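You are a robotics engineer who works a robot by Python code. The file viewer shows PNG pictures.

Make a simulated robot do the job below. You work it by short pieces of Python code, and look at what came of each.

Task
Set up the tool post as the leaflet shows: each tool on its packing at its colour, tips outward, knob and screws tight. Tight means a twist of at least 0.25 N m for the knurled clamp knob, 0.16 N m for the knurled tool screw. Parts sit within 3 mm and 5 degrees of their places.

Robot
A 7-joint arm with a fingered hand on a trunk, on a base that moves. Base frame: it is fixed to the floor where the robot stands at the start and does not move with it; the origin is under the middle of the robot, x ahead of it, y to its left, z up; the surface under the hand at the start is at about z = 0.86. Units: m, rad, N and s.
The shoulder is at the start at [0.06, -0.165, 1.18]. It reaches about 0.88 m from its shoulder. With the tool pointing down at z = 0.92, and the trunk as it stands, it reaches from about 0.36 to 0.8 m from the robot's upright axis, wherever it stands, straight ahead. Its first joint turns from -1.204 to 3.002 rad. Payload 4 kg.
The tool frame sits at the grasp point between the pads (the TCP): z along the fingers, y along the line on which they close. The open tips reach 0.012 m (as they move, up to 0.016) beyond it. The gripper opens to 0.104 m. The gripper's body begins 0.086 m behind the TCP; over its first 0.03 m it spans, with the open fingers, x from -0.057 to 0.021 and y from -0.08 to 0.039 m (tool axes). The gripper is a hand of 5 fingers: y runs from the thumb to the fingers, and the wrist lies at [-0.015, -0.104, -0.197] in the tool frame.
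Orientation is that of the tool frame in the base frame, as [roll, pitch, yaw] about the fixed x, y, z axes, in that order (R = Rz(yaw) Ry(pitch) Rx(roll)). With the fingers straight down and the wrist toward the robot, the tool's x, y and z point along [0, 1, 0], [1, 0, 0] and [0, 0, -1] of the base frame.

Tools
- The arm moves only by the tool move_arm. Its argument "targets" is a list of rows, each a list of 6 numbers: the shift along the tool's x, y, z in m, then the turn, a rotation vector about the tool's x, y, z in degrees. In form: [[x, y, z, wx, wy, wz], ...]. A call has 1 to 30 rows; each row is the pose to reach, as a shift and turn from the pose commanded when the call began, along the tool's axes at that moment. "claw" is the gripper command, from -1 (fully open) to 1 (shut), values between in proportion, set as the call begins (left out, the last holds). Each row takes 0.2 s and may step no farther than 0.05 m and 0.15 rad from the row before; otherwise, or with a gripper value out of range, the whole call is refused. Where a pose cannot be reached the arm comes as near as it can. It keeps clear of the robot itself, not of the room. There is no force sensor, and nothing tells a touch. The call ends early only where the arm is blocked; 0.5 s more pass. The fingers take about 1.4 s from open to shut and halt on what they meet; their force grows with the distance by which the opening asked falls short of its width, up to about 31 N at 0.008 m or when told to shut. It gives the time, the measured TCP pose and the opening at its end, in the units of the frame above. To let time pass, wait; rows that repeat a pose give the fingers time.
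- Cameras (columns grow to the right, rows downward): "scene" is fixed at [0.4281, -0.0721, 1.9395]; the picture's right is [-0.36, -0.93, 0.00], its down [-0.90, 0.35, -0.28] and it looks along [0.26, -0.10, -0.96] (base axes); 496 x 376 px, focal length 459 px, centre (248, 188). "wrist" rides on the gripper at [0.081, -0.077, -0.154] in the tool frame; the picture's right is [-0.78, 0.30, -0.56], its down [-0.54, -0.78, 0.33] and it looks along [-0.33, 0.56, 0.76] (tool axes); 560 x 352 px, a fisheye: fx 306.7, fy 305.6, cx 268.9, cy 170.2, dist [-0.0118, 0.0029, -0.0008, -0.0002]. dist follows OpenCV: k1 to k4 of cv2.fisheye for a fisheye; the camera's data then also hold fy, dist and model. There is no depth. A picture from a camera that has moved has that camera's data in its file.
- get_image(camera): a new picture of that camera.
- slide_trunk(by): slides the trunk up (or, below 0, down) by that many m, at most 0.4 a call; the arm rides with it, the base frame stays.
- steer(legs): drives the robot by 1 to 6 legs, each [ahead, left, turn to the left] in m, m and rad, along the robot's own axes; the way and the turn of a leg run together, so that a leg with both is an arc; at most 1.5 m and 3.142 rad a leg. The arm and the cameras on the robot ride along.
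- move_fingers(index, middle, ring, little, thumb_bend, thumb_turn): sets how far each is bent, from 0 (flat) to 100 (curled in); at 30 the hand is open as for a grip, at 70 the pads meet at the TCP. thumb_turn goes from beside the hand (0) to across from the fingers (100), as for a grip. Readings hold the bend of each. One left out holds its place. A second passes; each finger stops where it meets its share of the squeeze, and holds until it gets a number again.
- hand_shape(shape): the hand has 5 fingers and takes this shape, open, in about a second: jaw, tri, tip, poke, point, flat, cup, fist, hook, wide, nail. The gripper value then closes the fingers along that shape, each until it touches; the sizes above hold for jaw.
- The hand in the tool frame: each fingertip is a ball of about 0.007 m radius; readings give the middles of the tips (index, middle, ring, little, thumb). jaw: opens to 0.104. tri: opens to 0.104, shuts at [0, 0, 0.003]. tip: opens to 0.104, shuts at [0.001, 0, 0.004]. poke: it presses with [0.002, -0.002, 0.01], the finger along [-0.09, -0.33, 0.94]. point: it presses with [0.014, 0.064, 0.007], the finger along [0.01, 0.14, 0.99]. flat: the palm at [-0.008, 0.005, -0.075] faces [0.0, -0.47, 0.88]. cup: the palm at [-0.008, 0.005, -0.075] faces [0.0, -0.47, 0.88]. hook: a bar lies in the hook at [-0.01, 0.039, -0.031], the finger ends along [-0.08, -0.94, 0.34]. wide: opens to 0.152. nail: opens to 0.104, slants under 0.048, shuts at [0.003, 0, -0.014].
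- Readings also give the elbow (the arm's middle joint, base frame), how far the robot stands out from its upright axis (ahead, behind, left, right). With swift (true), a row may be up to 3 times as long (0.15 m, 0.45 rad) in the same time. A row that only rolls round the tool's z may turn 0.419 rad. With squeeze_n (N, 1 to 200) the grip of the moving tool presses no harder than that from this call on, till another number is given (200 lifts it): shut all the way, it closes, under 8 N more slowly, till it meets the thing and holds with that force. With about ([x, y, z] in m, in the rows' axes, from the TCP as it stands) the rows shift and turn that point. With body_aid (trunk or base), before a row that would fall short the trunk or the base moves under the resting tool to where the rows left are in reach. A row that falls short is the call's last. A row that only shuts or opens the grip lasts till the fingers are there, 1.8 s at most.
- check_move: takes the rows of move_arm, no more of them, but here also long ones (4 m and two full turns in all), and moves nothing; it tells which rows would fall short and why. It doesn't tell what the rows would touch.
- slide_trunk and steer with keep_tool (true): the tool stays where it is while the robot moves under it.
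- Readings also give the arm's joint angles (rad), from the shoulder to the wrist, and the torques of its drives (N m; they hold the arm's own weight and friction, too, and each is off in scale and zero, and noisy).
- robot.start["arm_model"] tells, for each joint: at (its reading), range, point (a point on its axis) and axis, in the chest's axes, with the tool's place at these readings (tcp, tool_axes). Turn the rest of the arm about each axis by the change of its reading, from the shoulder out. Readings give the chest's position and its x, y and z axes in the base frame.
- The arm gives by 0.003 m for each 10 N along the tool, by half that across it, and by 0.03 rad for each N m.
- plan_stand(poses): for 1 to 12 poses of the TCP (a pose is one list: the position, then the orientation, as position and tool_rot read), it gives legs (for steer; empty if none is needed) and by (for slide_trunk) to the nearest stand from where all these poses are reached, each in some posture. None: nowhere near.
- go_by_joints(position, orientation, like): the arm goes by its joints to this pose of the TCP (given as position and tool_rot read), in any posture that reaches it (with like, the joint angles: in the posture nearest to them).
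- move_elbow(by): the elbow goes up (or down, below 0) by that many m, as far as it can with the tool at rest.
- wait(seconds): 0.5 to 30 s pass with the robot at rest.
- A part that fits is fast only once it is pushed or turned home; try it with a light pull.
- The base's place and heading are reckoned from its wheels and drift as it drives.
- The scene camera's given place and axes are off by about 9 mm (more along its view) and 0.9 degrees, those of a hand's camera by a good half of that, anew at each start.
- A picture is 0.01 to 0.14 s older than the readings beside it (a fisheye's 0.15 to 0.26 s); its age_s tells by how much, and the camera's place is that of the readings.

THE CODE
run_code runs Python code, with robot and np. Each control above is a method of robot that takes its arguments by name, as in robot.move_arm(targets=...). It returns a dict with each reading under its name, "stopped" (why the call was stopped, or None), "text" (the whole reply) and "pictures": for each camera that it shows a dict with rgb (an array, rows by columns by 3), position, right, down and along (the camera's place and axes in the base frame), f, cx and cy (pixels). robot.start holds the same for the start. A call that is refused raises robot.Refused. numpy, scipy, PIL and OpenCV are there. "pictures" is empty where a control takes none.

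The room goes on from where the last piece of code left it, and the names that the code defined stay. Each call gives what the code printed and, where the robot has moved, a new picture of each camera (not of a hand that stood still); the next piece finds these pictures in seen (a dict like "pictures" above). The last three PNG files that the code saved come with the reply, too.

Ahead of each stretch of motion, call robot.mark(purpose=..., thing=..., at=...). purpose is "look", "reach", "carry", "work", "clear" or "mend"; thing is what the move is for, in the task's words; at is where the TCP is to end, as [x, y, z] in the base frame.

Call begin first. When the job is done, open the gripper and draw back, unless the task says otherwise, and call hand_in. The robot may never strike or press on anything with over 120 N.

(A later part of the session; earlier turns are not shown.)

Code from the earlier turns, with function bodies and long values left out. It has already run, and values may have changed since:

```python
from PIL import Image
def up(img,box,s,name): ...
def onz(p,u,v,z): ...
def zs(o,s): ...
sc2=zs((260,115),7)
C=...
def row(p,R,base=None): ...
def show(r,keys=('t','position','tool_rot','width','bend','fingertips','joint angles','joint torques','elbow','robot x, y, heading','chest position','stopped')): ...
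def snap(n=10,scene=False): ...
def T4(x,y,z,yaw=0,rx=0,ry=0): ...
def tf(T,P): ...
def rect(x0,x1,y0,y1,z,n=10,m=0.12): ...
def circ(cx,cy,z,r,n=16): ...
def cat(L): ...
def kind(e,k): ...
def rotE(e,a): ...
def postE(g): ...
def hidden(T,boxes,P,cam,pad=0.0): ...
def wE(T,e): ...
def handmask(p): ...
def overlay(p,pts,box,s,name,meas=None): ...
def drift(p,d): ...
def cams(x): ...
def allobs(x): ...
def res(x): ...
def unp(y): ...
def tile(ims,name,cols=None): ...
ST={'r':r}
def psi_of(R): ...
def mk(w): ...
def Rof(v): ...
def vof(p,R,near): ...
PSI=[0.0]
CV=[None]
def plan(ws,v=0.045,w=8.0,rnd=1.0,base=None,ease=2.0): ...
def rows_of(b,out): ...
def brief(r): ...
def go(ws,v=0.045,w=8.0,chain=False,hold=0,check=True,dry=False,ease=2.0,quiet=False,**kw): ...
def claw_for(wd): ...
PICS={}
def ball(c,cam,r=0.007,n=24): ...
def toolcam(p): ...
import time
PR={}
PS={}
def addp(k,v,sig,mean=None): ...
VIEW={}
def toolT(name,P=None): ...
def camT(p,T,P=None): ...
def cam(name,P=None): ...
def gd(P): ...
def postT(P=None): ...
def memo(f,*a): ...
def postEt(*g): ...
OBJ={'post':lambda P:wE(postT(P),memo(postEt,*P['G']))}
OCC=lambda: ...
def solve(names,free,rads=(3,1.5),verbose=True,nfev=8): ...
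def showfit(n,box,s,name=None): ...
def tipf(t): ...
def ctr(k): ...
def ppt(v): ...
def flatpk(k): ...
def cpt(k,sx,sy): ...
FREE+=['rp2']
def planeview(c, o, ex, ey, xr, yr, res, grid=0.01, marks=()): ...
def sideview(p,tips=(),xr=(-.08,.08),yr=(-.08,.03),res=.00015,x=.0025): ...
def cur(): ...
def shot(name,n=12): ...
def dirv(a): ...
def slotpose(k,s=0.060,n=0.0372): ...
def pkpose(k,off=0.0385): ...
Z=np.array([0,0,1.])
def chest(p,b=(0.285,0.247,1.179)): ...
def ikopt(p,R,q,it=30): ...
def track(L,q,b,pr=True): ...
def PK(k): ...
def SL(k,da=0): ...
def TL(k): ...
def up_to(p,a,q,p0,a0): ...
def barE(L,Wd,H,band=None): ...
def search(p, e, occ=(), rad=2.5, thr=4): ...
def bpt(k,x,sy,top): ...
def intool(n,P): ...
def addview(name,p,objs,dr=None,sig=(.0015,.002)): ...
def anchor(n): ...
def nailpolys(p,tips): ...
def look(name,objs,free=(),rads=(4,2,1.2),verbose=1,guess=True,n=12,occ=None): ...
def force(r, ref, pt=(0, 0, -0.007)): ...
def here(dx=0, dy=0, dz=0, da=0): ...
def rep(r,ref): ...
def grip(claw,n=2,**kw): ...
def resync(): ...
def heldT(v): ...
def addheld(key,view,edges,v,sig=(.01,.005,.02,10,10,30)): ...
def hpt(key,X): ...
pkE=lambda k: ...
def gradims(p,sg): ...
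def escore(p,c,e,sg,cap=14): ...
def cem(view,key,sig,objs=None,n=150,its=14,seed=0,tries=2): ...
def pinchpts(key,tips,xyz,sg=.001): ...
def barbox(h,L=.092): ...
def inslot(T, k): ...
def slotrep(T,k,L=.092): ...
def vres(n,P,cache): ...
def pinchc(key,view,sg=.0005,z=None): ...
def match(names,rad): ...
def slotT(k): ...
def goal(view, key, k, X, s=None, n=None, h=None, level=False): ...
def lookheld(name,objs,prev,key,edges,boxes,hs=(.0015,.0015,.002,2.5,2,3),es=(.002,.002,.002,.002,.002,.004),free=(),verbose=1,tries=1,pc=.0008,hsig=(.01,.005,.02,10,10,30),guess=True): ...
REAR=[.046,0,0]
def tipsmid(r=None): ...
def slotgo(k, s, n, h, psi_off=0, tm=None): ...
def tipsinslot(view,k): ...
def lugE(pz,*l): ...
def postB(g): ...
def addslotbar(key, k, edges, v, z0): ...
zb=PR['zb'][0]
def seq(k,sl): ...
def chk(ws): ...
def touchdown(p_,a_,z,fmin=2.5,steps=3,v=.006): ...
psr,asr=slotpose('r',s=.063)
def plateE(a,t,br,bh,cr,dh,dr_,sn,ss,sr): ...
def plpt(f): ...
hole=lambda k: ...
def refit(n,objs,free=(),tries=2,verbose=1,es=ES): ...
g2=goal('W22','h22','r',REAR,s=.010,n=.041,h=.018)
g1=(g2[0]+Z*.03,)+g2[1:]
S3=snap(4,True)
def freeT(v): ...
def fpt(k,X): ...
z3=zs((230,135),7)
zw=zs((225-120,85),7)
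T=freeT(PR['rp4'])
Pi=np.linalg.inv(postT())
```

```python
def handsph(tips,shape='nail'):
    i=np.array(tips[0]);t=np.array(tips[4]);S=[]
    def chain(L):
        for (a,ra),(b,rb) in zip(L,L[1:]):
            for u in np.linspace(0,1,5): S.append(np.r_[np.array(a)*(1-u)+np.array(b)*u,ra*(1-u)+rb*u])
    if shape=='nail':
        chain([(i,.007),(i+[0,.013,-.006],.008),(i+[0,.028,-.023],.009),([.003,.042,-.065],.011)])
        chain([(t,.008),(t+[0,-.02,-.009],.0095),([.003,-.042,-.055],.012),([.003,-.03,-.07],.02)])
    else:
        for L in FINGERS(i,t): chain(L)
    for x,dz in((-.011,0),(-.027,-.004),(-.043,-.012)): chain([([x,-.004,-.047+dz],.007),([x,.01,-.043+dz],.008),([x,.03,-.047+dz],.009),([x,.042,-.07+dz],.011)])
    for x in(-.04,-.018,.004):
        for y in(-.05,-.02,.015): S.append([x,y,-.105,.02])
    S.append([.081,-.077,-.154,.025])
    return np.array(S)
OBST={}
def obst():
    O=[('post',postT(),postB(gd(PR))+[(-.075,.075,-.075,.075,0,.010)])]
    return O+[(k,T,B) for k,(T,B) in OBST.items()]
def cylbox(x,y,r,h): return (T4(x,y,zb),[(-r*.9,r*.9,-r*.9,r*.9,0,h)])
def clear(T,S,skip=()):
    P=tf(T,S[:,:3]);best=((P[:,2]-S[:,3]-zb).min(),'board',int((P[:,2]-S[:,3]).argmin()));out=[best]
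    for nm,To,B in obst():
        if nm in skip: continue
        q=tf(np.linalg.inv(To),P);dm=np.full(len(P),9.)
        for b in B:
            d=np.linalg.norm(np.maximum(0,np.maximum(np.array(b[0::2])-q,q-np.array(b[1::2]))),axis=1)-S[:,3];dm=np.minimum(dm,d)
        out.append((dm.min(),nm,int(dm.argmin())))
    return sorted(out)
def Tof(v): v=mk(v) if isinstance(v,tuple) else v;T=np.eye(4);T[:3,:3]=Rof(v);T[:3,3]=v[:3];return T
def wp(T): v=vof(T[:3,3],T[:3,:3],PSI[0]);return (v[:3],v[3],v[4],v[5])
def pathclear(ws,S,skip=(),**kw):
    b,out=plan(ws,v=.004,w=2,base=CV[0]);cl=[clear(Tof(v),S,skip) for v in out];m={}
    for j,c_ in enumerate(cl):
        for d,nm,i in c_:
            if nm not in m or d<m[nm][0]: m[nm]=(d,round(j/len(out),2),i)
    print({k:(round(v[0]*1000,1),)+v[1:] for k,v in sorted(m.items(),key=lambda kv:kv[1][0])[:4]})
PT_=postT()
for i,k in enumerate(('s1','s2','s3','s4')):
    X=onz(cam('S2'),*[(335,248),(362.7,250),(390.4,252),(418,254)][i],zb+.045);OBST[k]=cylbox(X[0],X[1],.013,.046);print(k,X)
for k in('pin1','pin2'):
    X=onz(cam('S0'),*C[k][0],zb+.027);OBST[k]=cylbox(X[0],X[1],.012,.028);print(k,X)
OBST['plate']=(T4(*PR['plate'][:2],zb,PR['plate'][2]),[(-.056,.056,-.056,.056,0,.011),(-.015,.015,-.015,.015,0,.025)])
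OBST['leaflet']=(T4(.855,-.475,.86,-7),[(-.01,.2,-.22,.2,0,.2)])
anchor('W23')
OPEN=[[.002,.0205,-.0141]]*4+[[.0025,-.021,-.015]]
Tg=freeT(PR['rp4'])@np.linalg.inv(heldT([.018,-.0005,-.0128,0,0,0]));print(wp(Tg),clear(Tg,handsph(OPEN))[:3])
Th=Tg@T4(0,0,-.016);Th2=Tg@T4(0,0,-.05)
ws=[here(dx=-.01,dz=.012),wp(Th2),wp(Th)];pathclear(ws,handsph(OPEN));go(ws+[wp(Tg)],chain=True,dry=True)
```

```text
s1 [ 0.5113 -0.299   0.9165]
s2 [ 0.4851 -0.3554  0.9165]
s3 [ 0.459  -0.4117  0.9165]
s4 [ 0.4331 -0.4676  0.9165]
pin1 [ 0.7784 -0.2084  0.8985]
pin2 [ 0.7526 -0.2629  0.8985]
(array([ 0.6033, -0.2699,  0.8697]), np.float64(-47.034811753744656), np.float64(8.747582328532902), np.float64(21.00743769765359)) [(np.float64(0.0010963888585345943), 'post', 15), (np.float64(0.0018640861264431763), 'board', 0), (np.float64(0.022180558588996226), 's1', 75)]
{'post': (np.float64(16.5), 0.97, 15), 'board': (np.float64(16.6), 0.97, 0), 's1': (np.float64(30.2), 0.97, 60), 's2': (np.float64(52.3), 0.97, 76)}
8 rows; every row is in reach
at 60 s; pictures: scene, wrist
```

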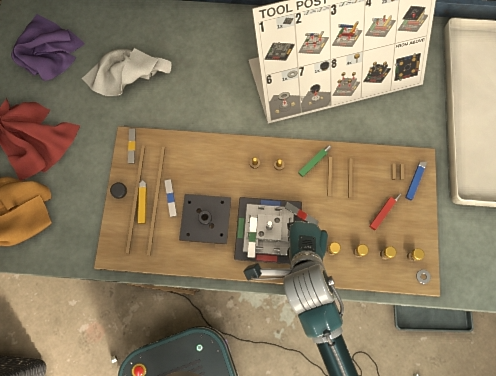

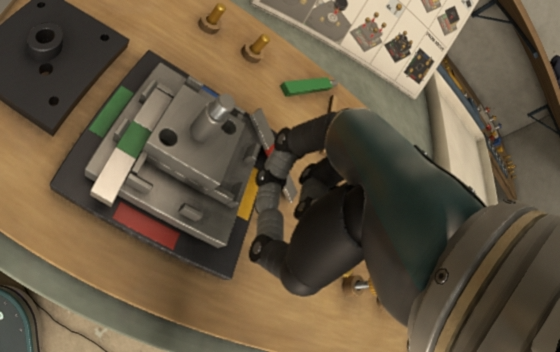

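```python
robot.mark(purpose='mend',thing='red packing',at=list(Tg[:3,3]))
r=go(ws,v=[.03,.03,.015],chain=True,claw=claw_for(.026))
look('W24',[],guess=False);refit('W24',['post','lugs'],tries=1)
cem('W24','rp4',[.001,.001,.001,1,2,1],n=60,its=9,tries=1);VIEW['W24']['objs'].append('rp4')
solve(['S3','W23','W24'],['rp4'],(2,1.2))
showfit('W24',(90,80,330,300),6,'a.png')
```

```text
t 62.7 pose [0.6014, -0.276, 0.8867, -46.9872, 8.3038, 20.7604] w 0.0257 stopped None | err mm [ 0.7 -0.4  2.2] [ 0.05 -0.44 -0.25]
   q [2.129, 2.241, -2.101, 1.96, 1.189, -1.028, 0.742] tau [-1.24, -7.59, 7.05, 5.18, -0.03, 0.88, -0.14] tips [0.002, 0.0194, -0.013] [0.0026, -0.0214, -0.015] chest z 1.1808
e_W24 [ 0.0014 -0.0008 -0.0009  0.0015  0.0033  0.003 ] +- [0.0001 0.     0.0002 0.0012 0.0011 0.0008]
{'W24': (261, 0.3)} cost 127.6 6.9
rp4 [  0.6134  -0.263    0.8883  41.5421   9.1687 -21.1461] +- [0.0002 0.0002 0.0004 0.3175 1.4465 0.4438]
e_W23 [-0.0002  0.0001 -0.0008 -0.0002  0.0025  0.004 ] +- [0.0001 0.0001 0.0001 0.0011 0.0008 0.0006]
e_W24 [ 0.0014 -0.0008 -0.001   0.0017  0.0034  0.0029] +- [0.0001 0.     0.0001 0.0012 0.0011 0.0007]
{'S3': (14, 0.29), 'W23': (428, 0.25), 'W24': (288, 0.29)} cost 325.1 14.2
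at 63 s; pictures: scene, wrist, a.png
```

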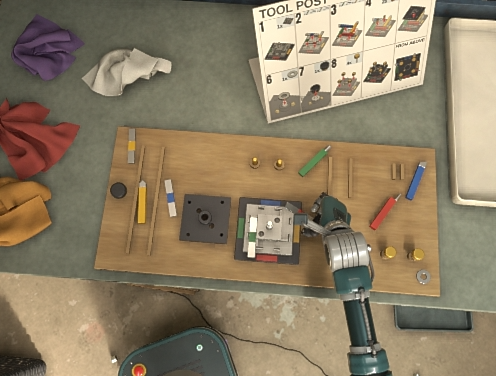

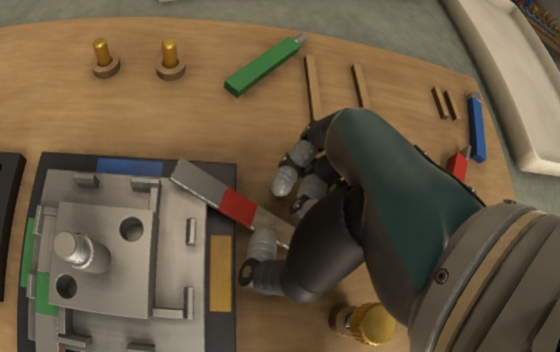

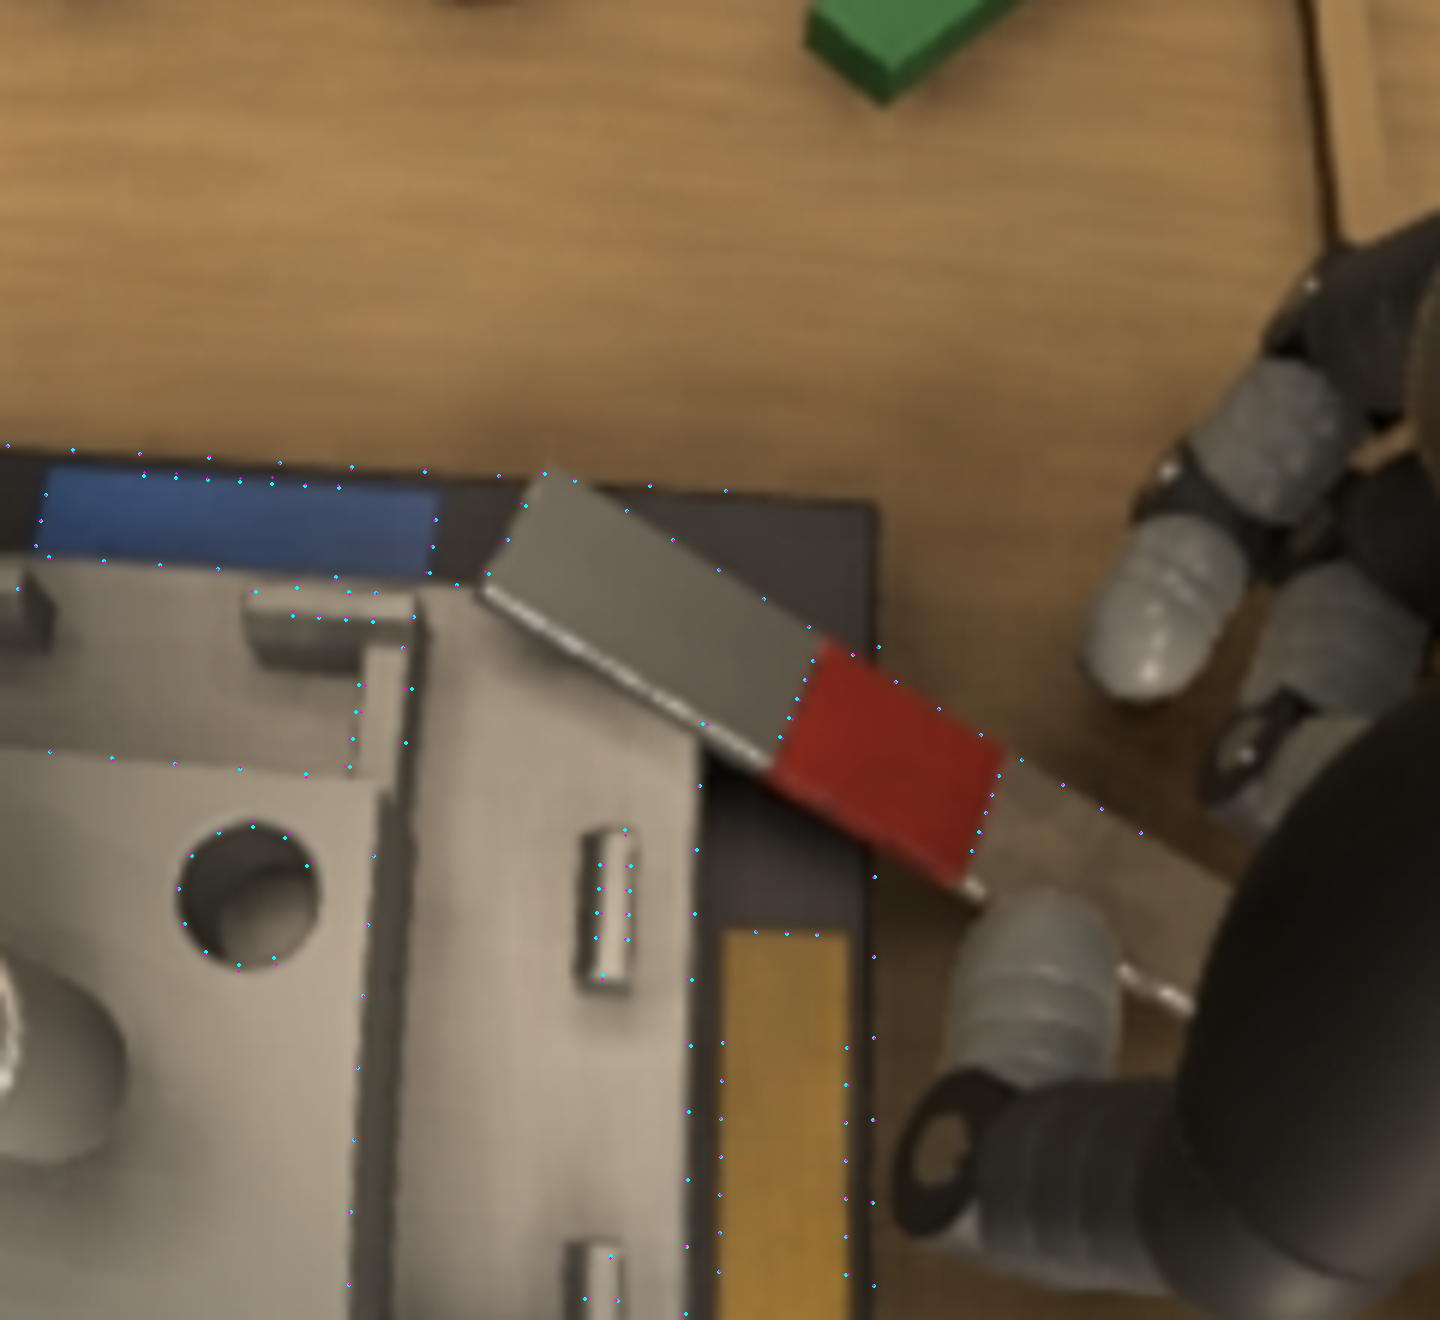

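```python
t0=time.time()
vs=['S0','S2','S3','W0','W1','W2','W3','W4','W5','W6','W8','W9','W10','W11','W12','W13','W14','W19','W20','W23','W24']
for v,k in(('W11','h11'),('W12','h12')): VIEW[v]['extra']=[pinchc(k,v,.001)]
VIEW['W24']['pts']=[(tipf(ST['r']['fingertips'][0]),zs((90,80),6)(1147,638),.8)]
solve(vs,FREE+['LG','plate','PG','rp3','rp4','gp_in','h8','h9','h10','h11','h12'],(1.5,1.2),verbose=2)
print(time.time()-t0);zb=PR['zb'][0]
print(intool('W6',np.r_[PR['gp'][:2],PR['zb'][0]]+0.038*dirv(PR['gp'][2])))
slotrep(toolT('W12')@heldT(PR['h12']),'g')
```

```text
X [ 0.0026  0.005  -0.0104  0.0037  0.005   0.0045] +- [0.0003 0.0003 0.0006 0.0013 0.001  0.0018]
SCN [-0.0061 -0.0047 -0.0121 -0.0007 -0.0085 -0.0044] +- [0.0033 0.0033 0.0017 0.003  0.003  0.0023]
dr0 [-0.0046  0.0002 -0.0074] +- [0.0018 0.0015 0.0026]
zb [0.8695] +- [0.0007]
G [0.0752 0.0119 0.0562 0.0261 0.0596 0.0726 0.0242 0.0171 0.0062 0.0283 0.0499] +- [0.0001 0.0002 0.0001 0.0002 0.0001 0.0001 0.0001 0.     0.     0.     0.0002]
post [  0.6072  -0.1776 -25.267 ] +- [0.0004 0.0004 0.1282]
pk [0.0924 0.0159 0.0245] +- [0.0002 0.     0.0001]
rp [  0.8617  -0.0836 -65.1448] +- [0.0005 0.0005 0.5034]
yp [  0.9311   0.0652 -18.8108] +- [0.0007 0.0007 0.238 ]
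gp [  0.7981  -0.1487 -30.1701] +- [0.0004 0.0004 0.1514]
bp [ 0.7666  0.0156 -9.5309] +- [0.0005 0.0004 0.1601]
rph [0.0035] +- [0.0002]
yph [0.0055] +- [0.0002]
gph [0.0095] +- [0.0001]
bph [0.0074] +- [0.0001]
rp2 [  0.8108  -0.0787 -65.5132] +- [0.0004 0.0004 0.1601]
LG [ 0.0474  0.0503  0.0116 -0.0275 -0.0113  0.0143  0.0283 -0.023   0.0449] +- [0.0001 0.0001 0.0001 0.0001 0.0001 0.0001 0.0001 0.0001 0.0001]
plate [  0.6876  -0.0469 -25.421 ] +- [0.0004 0.0004 0.134 ]
PG [0.0564 0.0117 0.0151 0.0257 0.0085 0.0172 0.0062 0.0366 0.0423 0.0042] +- [0.0001 0.0002 0.     0.0002 0.     0.     0.     0.0001 0.0001 0.    ]
rp3 [  0.7911  -0.0914 -57.2424] +- [0.0004 0.0004 0.2392]
rp4 [  0.6126  -0.2629   0.8881  41.487    9.5609 -21.0171] +- [0.0005 0.0005 0.0008 0.3415 1.4034 0.4417]
gp_in [0.0236 0.0366 0.4077] +- [0.0001 0.0001 0.1256]
h8 [  0.0381  -0.0021   0.0056  -2.8482   1.7024 -17.5218] +- [0.0003 0.0004 0.0008 0.4055 0.7939 0.743 ]
h9 [  0.0374   0.001    0.0068   2.6742  -0.4799 -20.0239] +- [0.0003 0.0004 0.0008 0.4394 0.8407 0.7364]
h10 [  0.0371  -0.0002   0.0098   0.32     1.4555 -21.267 ] +- [0.0003 0.0004 0.0009 0.452  0.8178 0.7818]
h11 [  0.0368  -0.0011   0.0104  -1.7592   2.4875 -20.8685] +- [0.0003 0.0004 0.0009 0.4429 0.8444 0.7816]
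h12 [ 0.0404 -0.0012 -0.004  -0.6353  3.1474 -1.8713] +- [0.0004 0.0004 0.0008 0.6524 0.8128 1.2028]
e_W0 [-0.0001  0.      0.001   0.0009  0.0013 -0.    ] +- [0.001  0.001  0.0007 0.0013 0.0016 0.0019]
e_W1 [-0.0004 -0.0003  0.0011  0.001  -0.0003  0.0011] +- [0.0005 0.0005 0.0005 0.0012 0.0014 0.0008]
e_W2 [ 0.002   0.0004 -0.      0.0002  0.0002  0.0005] +- [0.0004 0.0005 0.0004 0.0014 0.0017 0.0009]
e_W3 [-0.0011  0.0003 -0.0003 -0.0001 -0.0006  0.003 ] +- [0.0004 0.0004 0.0004 0.0009 0.0012 0.0007]
e_W4 [0.0001 0.0008 0.0004 0.     0.0008 0.0003] +- [0.0004 0.0004 0.0004 0.0013 0.0014 0.001 ]
e_W5 [-0.0001  0.0002 -0.0003  0.0001  0.0008  0.0002] +- [0.0004 0.0004 0.0004 0.0017 0.0018 0.0014]
e_W6 [-0.0005 -0.0002 -0.0011  0.0006  0.0001 -0.0006] +- [0.0004 0.0004 0.0004 0.0017 0.0018 0.0014]
e_W8 [-0.0007 -0.0007 -0.0009  0.0003 -0.0005  0.0001] +- [0.0004 0.0004 0.0004 0.0017 0.0015 0.0013]
e_W9 [ 0.     -0.0015  0.0001  0.0001  0.      0.0001] +- [0.0005 0.0005 0.0007 0.002  0.0019 0.0019]
e_W10 [ 0.0005  0.0004  0.0005 -0.0017 -0.0021 -0.0137] +- [0.0006 0.0005 0.0003 0.0012 0.0014 0.0008]
e_W11 [-0.0009  0.0006  0.001  -0.0002 -0.0001  0.0018] +- [0.0006 0.0005 0.0004 0.0013 0.0013 0.001 ]
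e_W12 [-0.0001 -0.0009  0.0003 -0.0019 -0.0001  0.0034] +- [0.0006 0.0005 0.0003 0.0011 0.0012 0.0008]
e_W13 [-0.0001 -0.0006 -0.0002 -0.0011  0.0009 -0.0002] +- [0.0006 0.0005 0.0003 0.0011 0.0012 0.001 ]
e_W14 [ 0.      0.0012  0.0009 -0.0003 -0.0011  0.0002] +- [0.0004 0.0004 0.0004 0.0018 0.0017 0.0011]
e_W19 [ 0.0017  0.0002 -0.001   0.0005 -0.0004  0.001 ] +- [0.0004 0.0004 0.0004 0.0017 0.0016 0.001 ]
e_W20 [ 0.0011  0.0001 -0.0001 -0.     -0.0009  0.001 ] +- [0.0004 0.0004 0.0004 0.0013 0.0014 0.0009]
e_W23 [-0.001   0.0004 -0.0004 -0.001  -0.0004  0.0012] +- [0.0004 0.0005 0.0003 0.0012 0.0011 0.0008]
e_W24 [ 0.0007 -0.0009 -0.0008  0.0017  0.0025  0.0009] +- [0.0005 0.0005 0.0004 0.0013 0.0012 0.0009]
{'S0': (553, 0.16), 'S2': (130, 0.1), 'S3': (14, 0.29), 'W0': (219, 0.21), 'W1': (458, 0.2), 'W2': (158, 0.11), 'W3': (519, 0.2), 'W4': (217, 0.19), 'W5': (81, 0.1), 'W6': (84, 0.11), 'W8': (176, 0.18), 'W9': (82, 0.1), 'W10': (405, 0.17), 'W11': (308, 0.2), 'W12': (361, 0.19), 'W13': (298, 0.2), 'W14': (82, 0.2), 'W19': (138, 0.11), 'W20': (178, 0.12), 'W23': (426, 0.2), 'W24': (299, 0.22)} cost 1356.7 112.5
14.749793767929077
[ 0.0023 -0.002  -0.0065]
rear s,n,h [-19.6  37.6   1.3] front [72.4 37.   4. ] yaw,pitch,roll [0.4 1.7 3.1]
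at 63 s; pictures: none, as the robot has not moved
```

```python
def obst():
    O=[('post',postT(),postB(gd(PR))+[(-.075,.075,-.075,.075,0,.012)])]
    return O+[(k,T,B) for k,(T,B) in OBST.items()]
Tg=freeT(PR['rp4'])@np.linalg.inv(heldT([.018,-.001,-.0127,0,2.0,0]));print(wp(Tg),clear(Tg,handsph(OPEN))[:3])
print(tf(np.linalg.inv(heldT([.018,-.001,-.0127,0,2.0,0])),[[.003,.013,-.0137],[.003,-.015,-.0149]]))
anchor('W24');ref=ST['r']
r=go([wp(Tg@T4(0,0,-.008)),wp(Tg)],v=.005,chain=True,ease=1.5);rep(r,ref)
look('W25',[],guess=False);refit('W25',['post','lugs','rp4'],tries=1)
print(tf(np.linalg.inv(freeT(PR['rp4']))@toolT('W25'),[[.003,.013,-.0137],[.003,-.015,-.0149]]))
showfit('W25',(130,100,330,300),6,'a.png')
```

```text
(array([ 0.603 , -0.2705,  0.8698]), np.float64(-47.108511492383165), np.float64(7.217914058017751), np.float64(21.07595099517248)) [(np.float64(0.0010445031506490943), 'post', 15), (np.float64(0.004541352277778854), 'board', 0), (np.float64(0.021212487932070704), 's1', 75)]
[[-0.015  -0.014   0.0015]
 [-0.015   0.0141  0.0017]]
t 64.0 pose [0.6046, -0.2711, 0.8713, -47.038, 7.3067, 21.0879] w 0.0258 stopped None | err mm [ 1.6 -0.6  1.5] [0.07 0.09 0.01]
   q [2.136, 2.248, -2.157, 1.969, 1.14, -0.974, 0.773] tau [-2.01, -8.11, 6.45, 4.4, 0.03, 0.5, -0.23] tips [0.002, 0.0194, -0.013] [0.0026, -0.0214, -0.015] chest z 1.1808
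z 0.8713 cmd 0.8698 F [ 0.7 -0.   1.6] tips [0.002, 0.0194, -0.013] [0.0026, -0.0214, -0.015] w 0.0258
e_W25 [-0.0016 -0.001  -0.0007 -0.0006  0.0016  0.0025] +- [0.0001 0.     0.0001 0.0011 0.001  0.0007]
{'W25': (263, 0.3)} cost 118.5 3.9
[[-0.0139 -0.015   0.0018]
 [-0.0139  0.013   0.0021]]
at 64 s; pictures: scene, wrist, a.png
```

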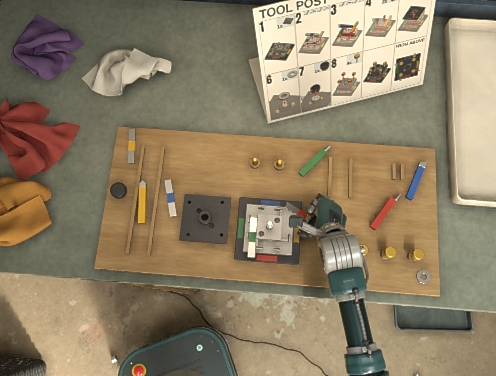

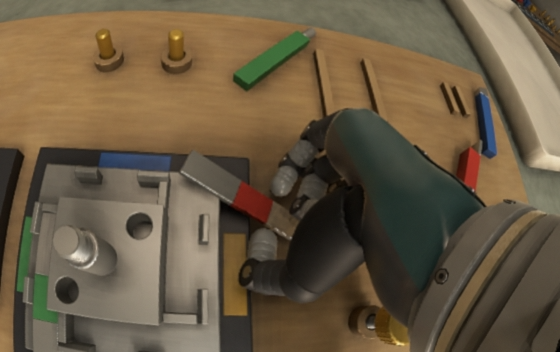

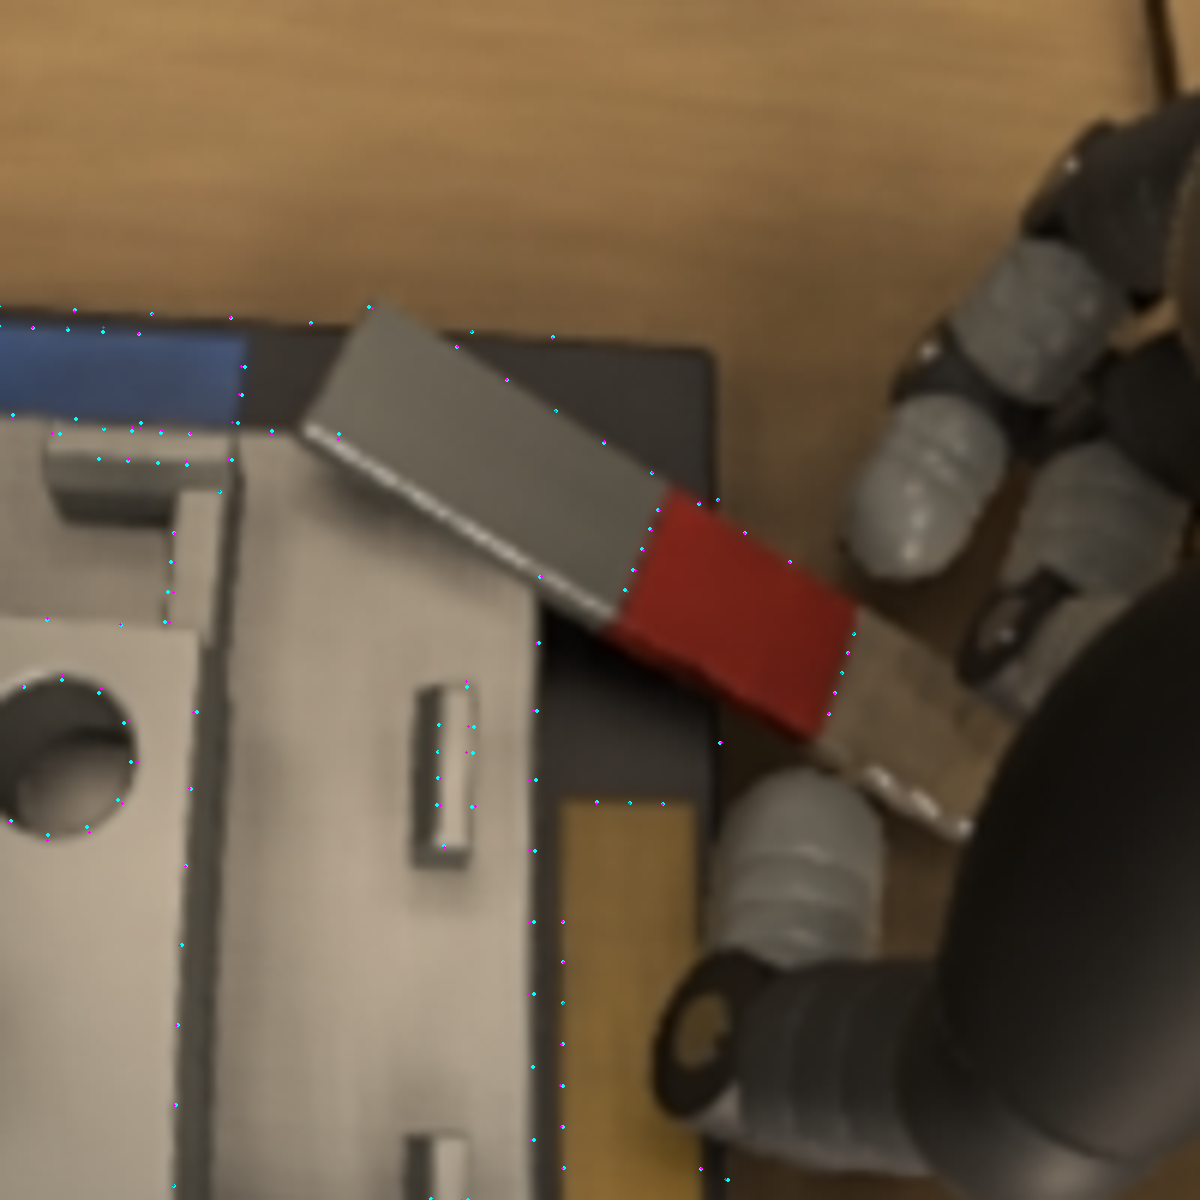

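```python
r=go([wp(Tof(CV[0])@T4(0,-.0007,0))],chain=True,claw=1,squeeze_n=12,hold=5,ease=0,check=False)
robot.mark(purpose='carry',thing='red packing',at=[*psr[:2],0.885])
r=go([wp(Tof(CV[0])@T4(0,0,-.012))],v=.006,chain=True,ease=1.5,hold=2)
lookheld('W26',['post','lugs'],[.017,-.001,-.0125,0,2,0],'h26',pkE('rp'),barbox(.003),hs=(.001,.0015,.002,2,2,5),tries=2,guess=False)
print(tf(np.linalg.inv(heldT(PR['h26'])),np.array(ST['r']['fingertips'])[[0,4]]))
showfit('W26',(130,100,330,300),6,'a.png')
```

```text
t 66.5 pose [0.6057, -0.2694, 0.8706, -47.0459, 7.3105, 20.973] w 0.0 stopped None | err mm [3.2 0.6 0.7] [ 0.06  0.09 -0.1 ]
   q [2.136, 2.248, -2.157, 1.97, 1.136, -0.974, 0.777] tau [-0.69, -8.19, 7.06, 5.08, -0.04, 1.04, -0.15] tips [0.0035, 0.0023, -0.0136] [0.002, -0.0078, -0.0153] chest z 1.1808
t 67.9 pose [0.6029, -0.2733, 0.8816, -47.0459, 7.3105, 20.973] w 0.0 stopped None | err mm [2.5 0.8 0.6] [ 0.06  0.09 -0.1 ]
   q [2.142, 2.255, -2.121, 1.974, 1.159, -1.011, 0.756] tau [-1.37, -8.6, 7.04, 5.02, -0.04, 1.09, -0.15] tips [0.0057, 0.0015, -0.0143] [0.0021, -0.008, -0.015] chest z 1.181
h26 [ 0.0202 -0.0045 -0.0214 -7.7404 11.257   9.3751] +- [0.0022 0.0021 0.003  4.864  8.4802 7.6092]
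e_W26 [-0.0005 -0.0005 -0.0002  0.0001  0.0032  0.0021] +- [0.0001 0.     0.0001 0.0011 0.0011 0.0007]
{'W26': (270, 0.29)} cost 114.6 6.3
[[-0.0161 -0.0049 -0.0037]
 [-0.0183  0.0051 -0.0045]]
at 68 s; pictures: scene, wrist, a.png
```

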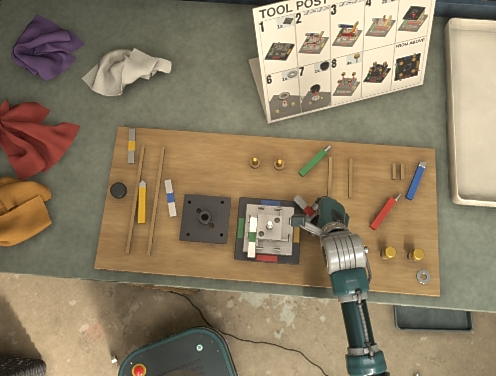

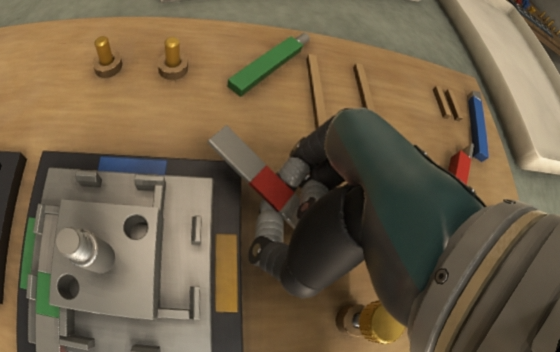

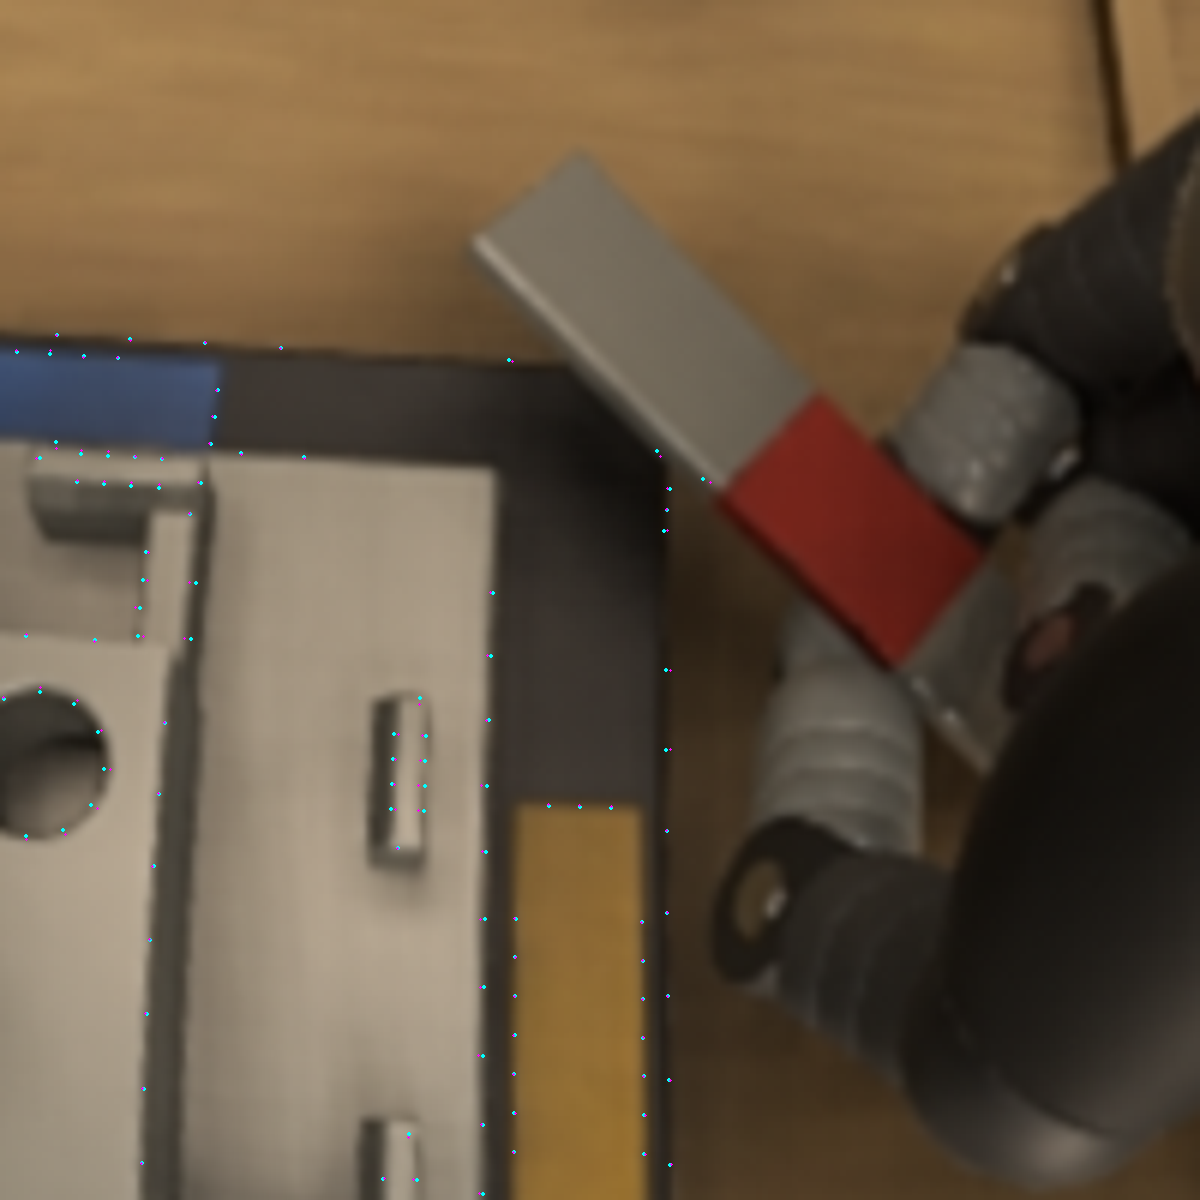

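```python
z26=zs((130,100),6)
addp('h26',[.018,0,-.022,17,0,0],[.02,.02,.02,20,20,30]);V=VIEW['W26'];V['extra']=[];V['M'].pop('h26');V['objs'].remove('h26')
V['pts']=[(hpt('h26',X),z26(*uv),.4) for X,uv in[([.046,-.008,.003],(579,150)),([.046,.008,.003],(474,238)),([.012,-.008,.003],(821,394)),([.012,.008,.003],(724,490)),([-.012,-.008,.003],(986,552)),([-.012,.008,.003],(897,660))]]
S4=snap(4,True);addview('S4',S4,[])
solve(['W26'],['h26'],(0,0,0));print(vres('W26',PR,{})[-12:]*.4)
T=toolT('W26')@heldT(PR['h26'])
for x in(.046,0,-.046): print(x,(tf(np.linalg.inv(postT())@T,[[x,.008,0],[x,-.008,0]])*1000).round(1).tolist())
print(tf(np.linalg.inv(heldT(PR['h26'])),np.array(ST['r']['fingertips'])))
overlay(cam('S4'),tf(T,barE(.092,.016,.003,.024)[0]),(280,185,350,240),16,'a.png');None
```

```text
h26 [ 0.0114  0.0101 -0.0196 17.7638 -6.8804 -5.994 ] +- [0.0003 0.0005 0.0007 0.8099 1.6402 1.0864]
e_W26 [-0.0005 -0.0005 -0.0002  0.0001  0.0032  0.0021] +- [0.0001 0.     0.0001 0.0011 0.0011 0.0007]
{'W26': (275, 0.29)} cost 117.9 4.5
[ 0.2109 -0.108  -0.0259  0.3067 -0.3489 -1.2227 -0.0739 -0.26   -0.0723  0.112   0.3755  0.1157]
0.046 [[71.9, -51.5, 42.5], [84.2, -61.5, 40.7]]
0 [[42.7, -85.8, 33.1], [55.1, -95.8, 31.3]]
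-0.046 [[13.5, -120.1, 23.7], [25.9, -130.1, 21.8]]
[[-0.0075  0.0072 -0.0053]
 [-0.0263  0.0009  0.0376]
 [-0.0439 -0.0016  0.0407]
 [-0.0562 -0.0061  0.0439]
 [-0.0138  0.0151 -0.0043]]
at 68 s; pictures: a.png
```

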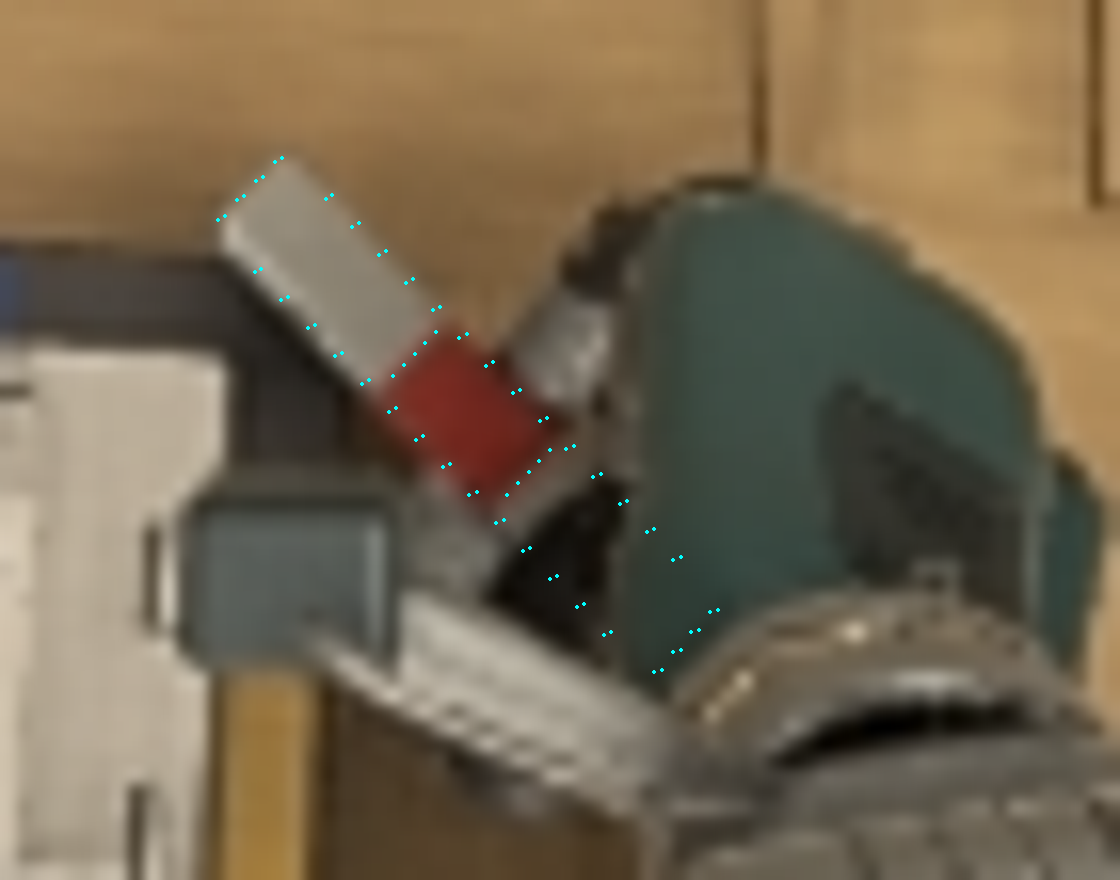

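```python
addp('railA',[.668,-.383,-25.3],[.02,.02,3]);addp('railB',[.648,-.43,-25.3],[.02,.02,3]);addp('RG',[.096,.008,.007],.003)
for k,e in dict(railA=(sc2(494,295),sc2(484,567)),railB=(sc2(638,303),sc2(630,575))).items():
    P=[onz(cam('S0'),*uv,zb+.007) for uv in e];d=P[0]-P[1];addp(k,[*np.mean(P,0)[:2],np.degrees(np.arctan2(d[1],d[0]))],[.005,.005,3]);print(P,np.linalg.norm(d))
    OBJ[k]=(lambda k:lambda P:wE(T4(*P[k][:2],P['zb'][0],P[k][2]),memo(barE,*P['RG'])))(k)
vs=['S0','W0','W24','W25','W26']
for n in vs: VIEW[n]['objs']+=['railA','railB']
solve(vs,['railA','railB','RG'],(3,2,1.2))
print([tf(np.linalg.inv(postT()),np.r_[PR[k][:2],zb]) for k in('railA','railB')])
showfit('W25',(220,10,420,140),7,'a.png')
```

```text
[array([ 0.7246, -0.3889,  0.8765]), array([ 0.6341, -0.3457,  0.8765])] 0.10023972408730064
[array([ 0.7036, -0.4353,  0.8765]), array([ 0.6135, -0.3917,  0.8765])] 0.10010847235284759
railA [  0.6812  -0.3686 -25.3138] +- [0.0013 0.0006 0.2391]
railB [  0.6592  -0.4139 -25.0315] +- [0.0013 0.0006 0.2481]
RG [0.0965 0.0077 0.0072] +- [0.0028 0.0001 0.0002]
e_W0 [ 0.0001  0.      0.0007  0.0006  0.0009 -0.0006] +- [0.0004 0.0005 0.0006 0.0011 0.0013 0.001 ]
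e_W24 [ 0.0007 -0.0009 -0.0008  0.0017  0.0024  0.0009] +- [0.0001 0.     0.0001 0.0009 0.001  0.0006]
e_W25 [-0.0016 -0.001  -0.0006 -0.0019  0.0014  0.0031] +- [0.0001 0.     0.0001 0.0008 0.001  0.0006]
e_W26 [-0.0005 -0.0005 -0.0002  0.0003  0.0032  0.0017] +- [0.0001 0.     0.0001 0.0008 0.001  0.0006]
{'S0': (623, 0.17), 'W0': (265, 0.27), 'W24': (335, 0.23), 'W25': (317, 0.25), 'W26': (318, 0.22)} cost 581.3 13.6
[array([ 0.1485, -0.1411,  0.    ]), array([ 0.1479, -0.1915,  0.    ])]
at 68 s; pictures: a.png
```

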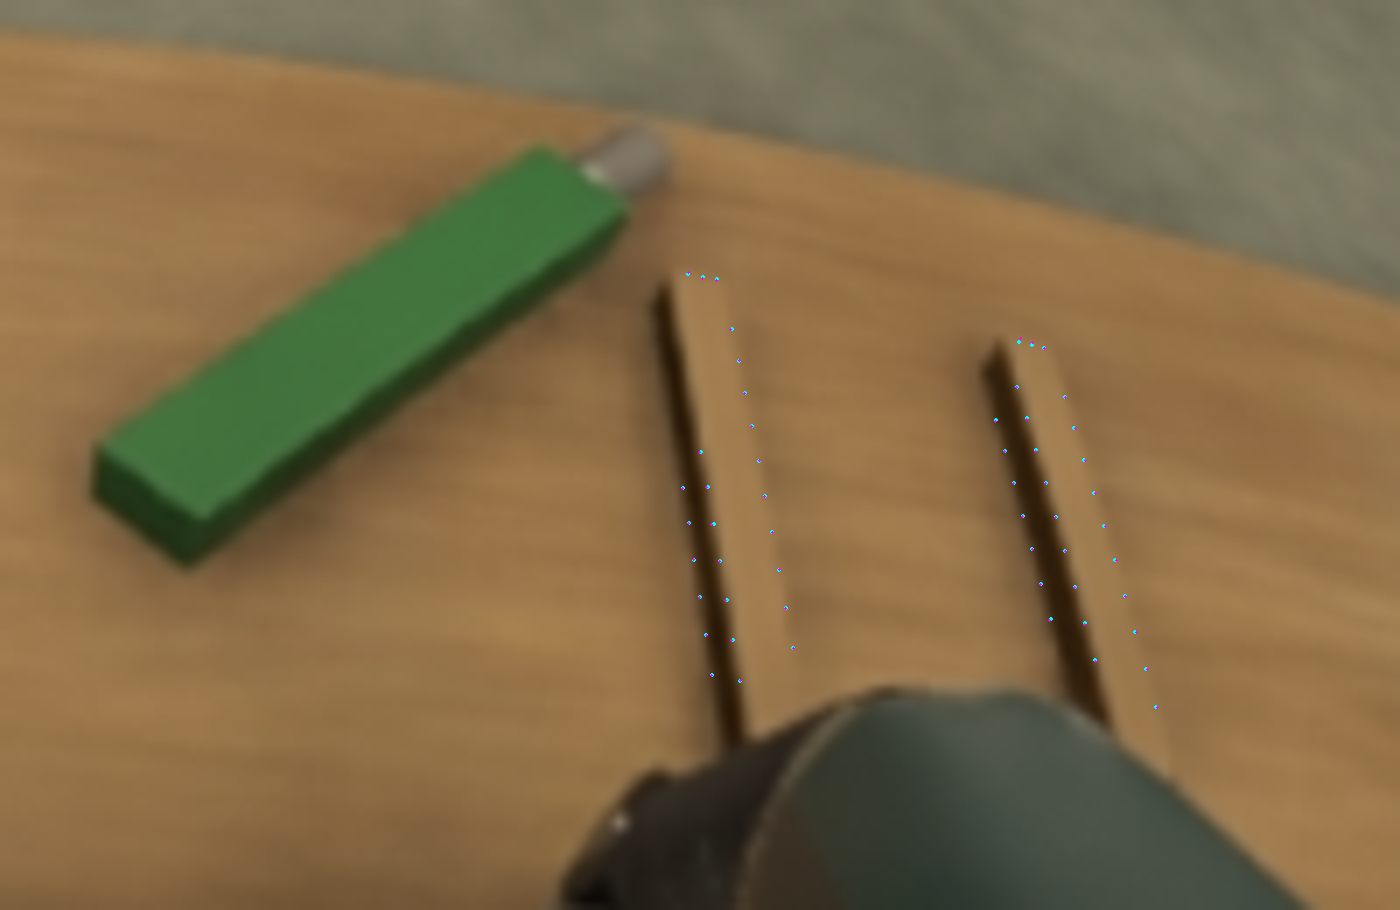

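```python
for k in('railA','railB'): OBST[k]=(T4(*PR[k][:2],zb,PR[k][2]),[(-.05,.05,-.004,.004,0,.0072)])
OBST['gt']=(T4(.731,-.34,zb,-66),[(-.046,.06,-.008,.008,0,.012)])
anchor('W26');Tt=toolT('W26');Tpk=Tt@heldT(PR['h26'])
yaw_now=np.degrees(np.arctan2(Tpk[1,0],Tpk[0,0]));dya=PR['post'][2]+90-yaw_now
cen_=tf(postT(),[.132,-.161,0]);D=T4(*cen_[:2],0)@T4(0,0,0,dya)@T4(*-Tpk[:2,3],0)
Ta=D@Tt;tipsC=ST['r']['fingertips'];low=min(tf(Ta,tipsC[0])[2]-.007,tf(Ta,tipsC[4])[2]-.008)
Tb=T4(0,0,zb+.003-low)@Ta;print(wp(Ta),wp(Tb))
print(clear(Tb,handsph(tipsC))[:3],clear(Tb,handsph(OPEN))[:3])
print((tf(np.linalg.inv(postT())@Tb@heldT(PR['h26']),[[.046,0,0],[0,0,0],[-.03,0,0],[-.046,0,0]])*1000).round(1))
ws=[wp(Ta),wp(Tb)];pathclear(ws,handsph(tipsC));go(ws,v=[.012,.005],w=3.5,chain=True,dry=True,ease=3)
```

```text
(array([ 0.6447, -0.3818,  0.8808]), np.float64(-6.799448804833897), np.float64(7.440085662761438), np.float64(21.101042542326237)) (array([ 0.6447, -0.3818,  0.8649]), np.float64(-6.799448804833897), np.float64(7.440085662761438), np.float64(21.101042542326237))
[(np.float64(0.0030000000000000027), 'board', 15), (np.float64(0.0040823585543552626), 'railB', 17), (np.float64(0.012979392225077848), 'railA', 4)] [(np.float64(-0.00047534868450471723), 'board', 0), (np.float64(0.0026753006951187475), 'railB', 16), (np.float64(0.008869484236752413), 'railA', 4)]
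[[ 132.  -116.    25.7]
 [ 132.  -161.    16.3]
 [ 132.  -190.4   10.1]
 [ 132.  -206.     6.9]]
{'board': (np.float64(3.0), 0.97, 15), 'railB': (np.float64(4.1), 0.97, 17), 'railA': (np.float64(12.1), 0.58, 0), 'post': (np.float64(14.0), 0.0, 15)}
18 rows; every row is in reach
at 68 s; pictures: scene, wrist
```

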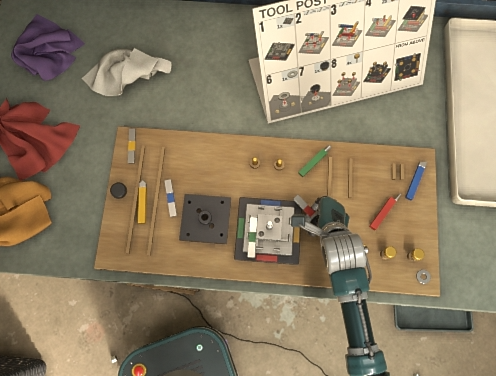

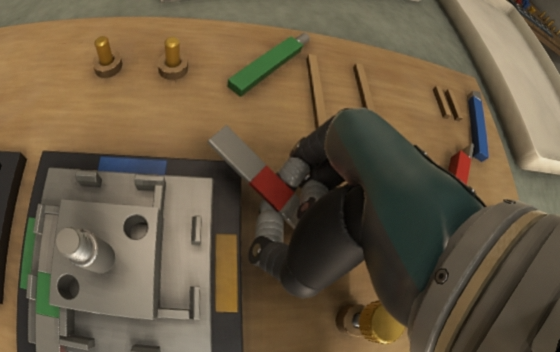

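```python
def retilt(T,v4,v5,about):
    v=vof(T[:3,3],T[:3,:3],PSI[0]);v[4]=v4;v[5]=v5;T2=Tof(v);T2[:3,3]+=tf(T,about)-tf(T2,about);return T2
Tb2=retilt(Tb,3,15,tipsmid());print(clear(Tb2,handsph(tipsC))[:2],clear(Tb2,handsph(OPEN))[:2])
print((tf(np.linalg.inv(postT())@Tb2@heldT(PR['h26']),[[.046,0,0],[0,0,0],[-.03,0,0],[-.046,0,0]])*1000).round(1))
robot.mark(purpose='mend',thing='red packing',at=list(Tb2[:3,3]))
r=go([wp(Ta),wp(T4(0,0,.001)@Tb2)],v=[.012,.005],w=3.5,chain=True,ease=3)
look('W27',[],guess=False);refit('W27',['post','railA','railB'],tries=1)
up(PICS['W27']['rgb'],(130,80,350,300),6,'a.png');print(clear(toolT('W27'),handsph(OPEN))[:3])
```

```text
[(np.float64(0.002838967384925395), 'board', 15), (np.float64(0.0039389464752460565), 'railB', 17)] [(np.float64(0.0014703920307428398), 'board', 0), (np.float64(0.0019696303341318645), 'railB', 16)]
[[ 131.  -115.    22.7]
 [ 131.5 -160.6   16.7]
 [ 131.8 -190.4   12.9]
 [ 131.9 -206.3   10.8]]
t 72.5 pose [0.6475, -0.3857, 0.8673, -6.7435, 3.1164, 14.5605] w 0.0 stopped None | err mm [ 1.8 -2.1  1.4] [ 0.06  0.12 -0.44]
   q [2.419, 1.88, -2.419, 1.194, 1.881, -1.054, -0.545] tau [4.63, -13.53, 7.08, 3.7, 0.49, 0.58, -0.13] tips [0.0057, 0.0015, -0.0143] [0.0021, -0.008, -0.015] chest z 1.1809
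e_W27 [ 0.0007 -0.0013 -0.0016 -0.0006 -0.001  -0.0013] +- [0.0001 0.0001 0.0003 0.0018 0.0015 0.0009]
{'W27': (80, 0.19)} cost 17.5 2.9
[(np.float64(0.0018814397638763983), 'railB', 16), (np.float64(0.0031499287881031623), 'board', 0), (np.float64(0.012308853428991906), 'railA', 4)]
at 72 s; pictures: scene, wrist, a.png
```

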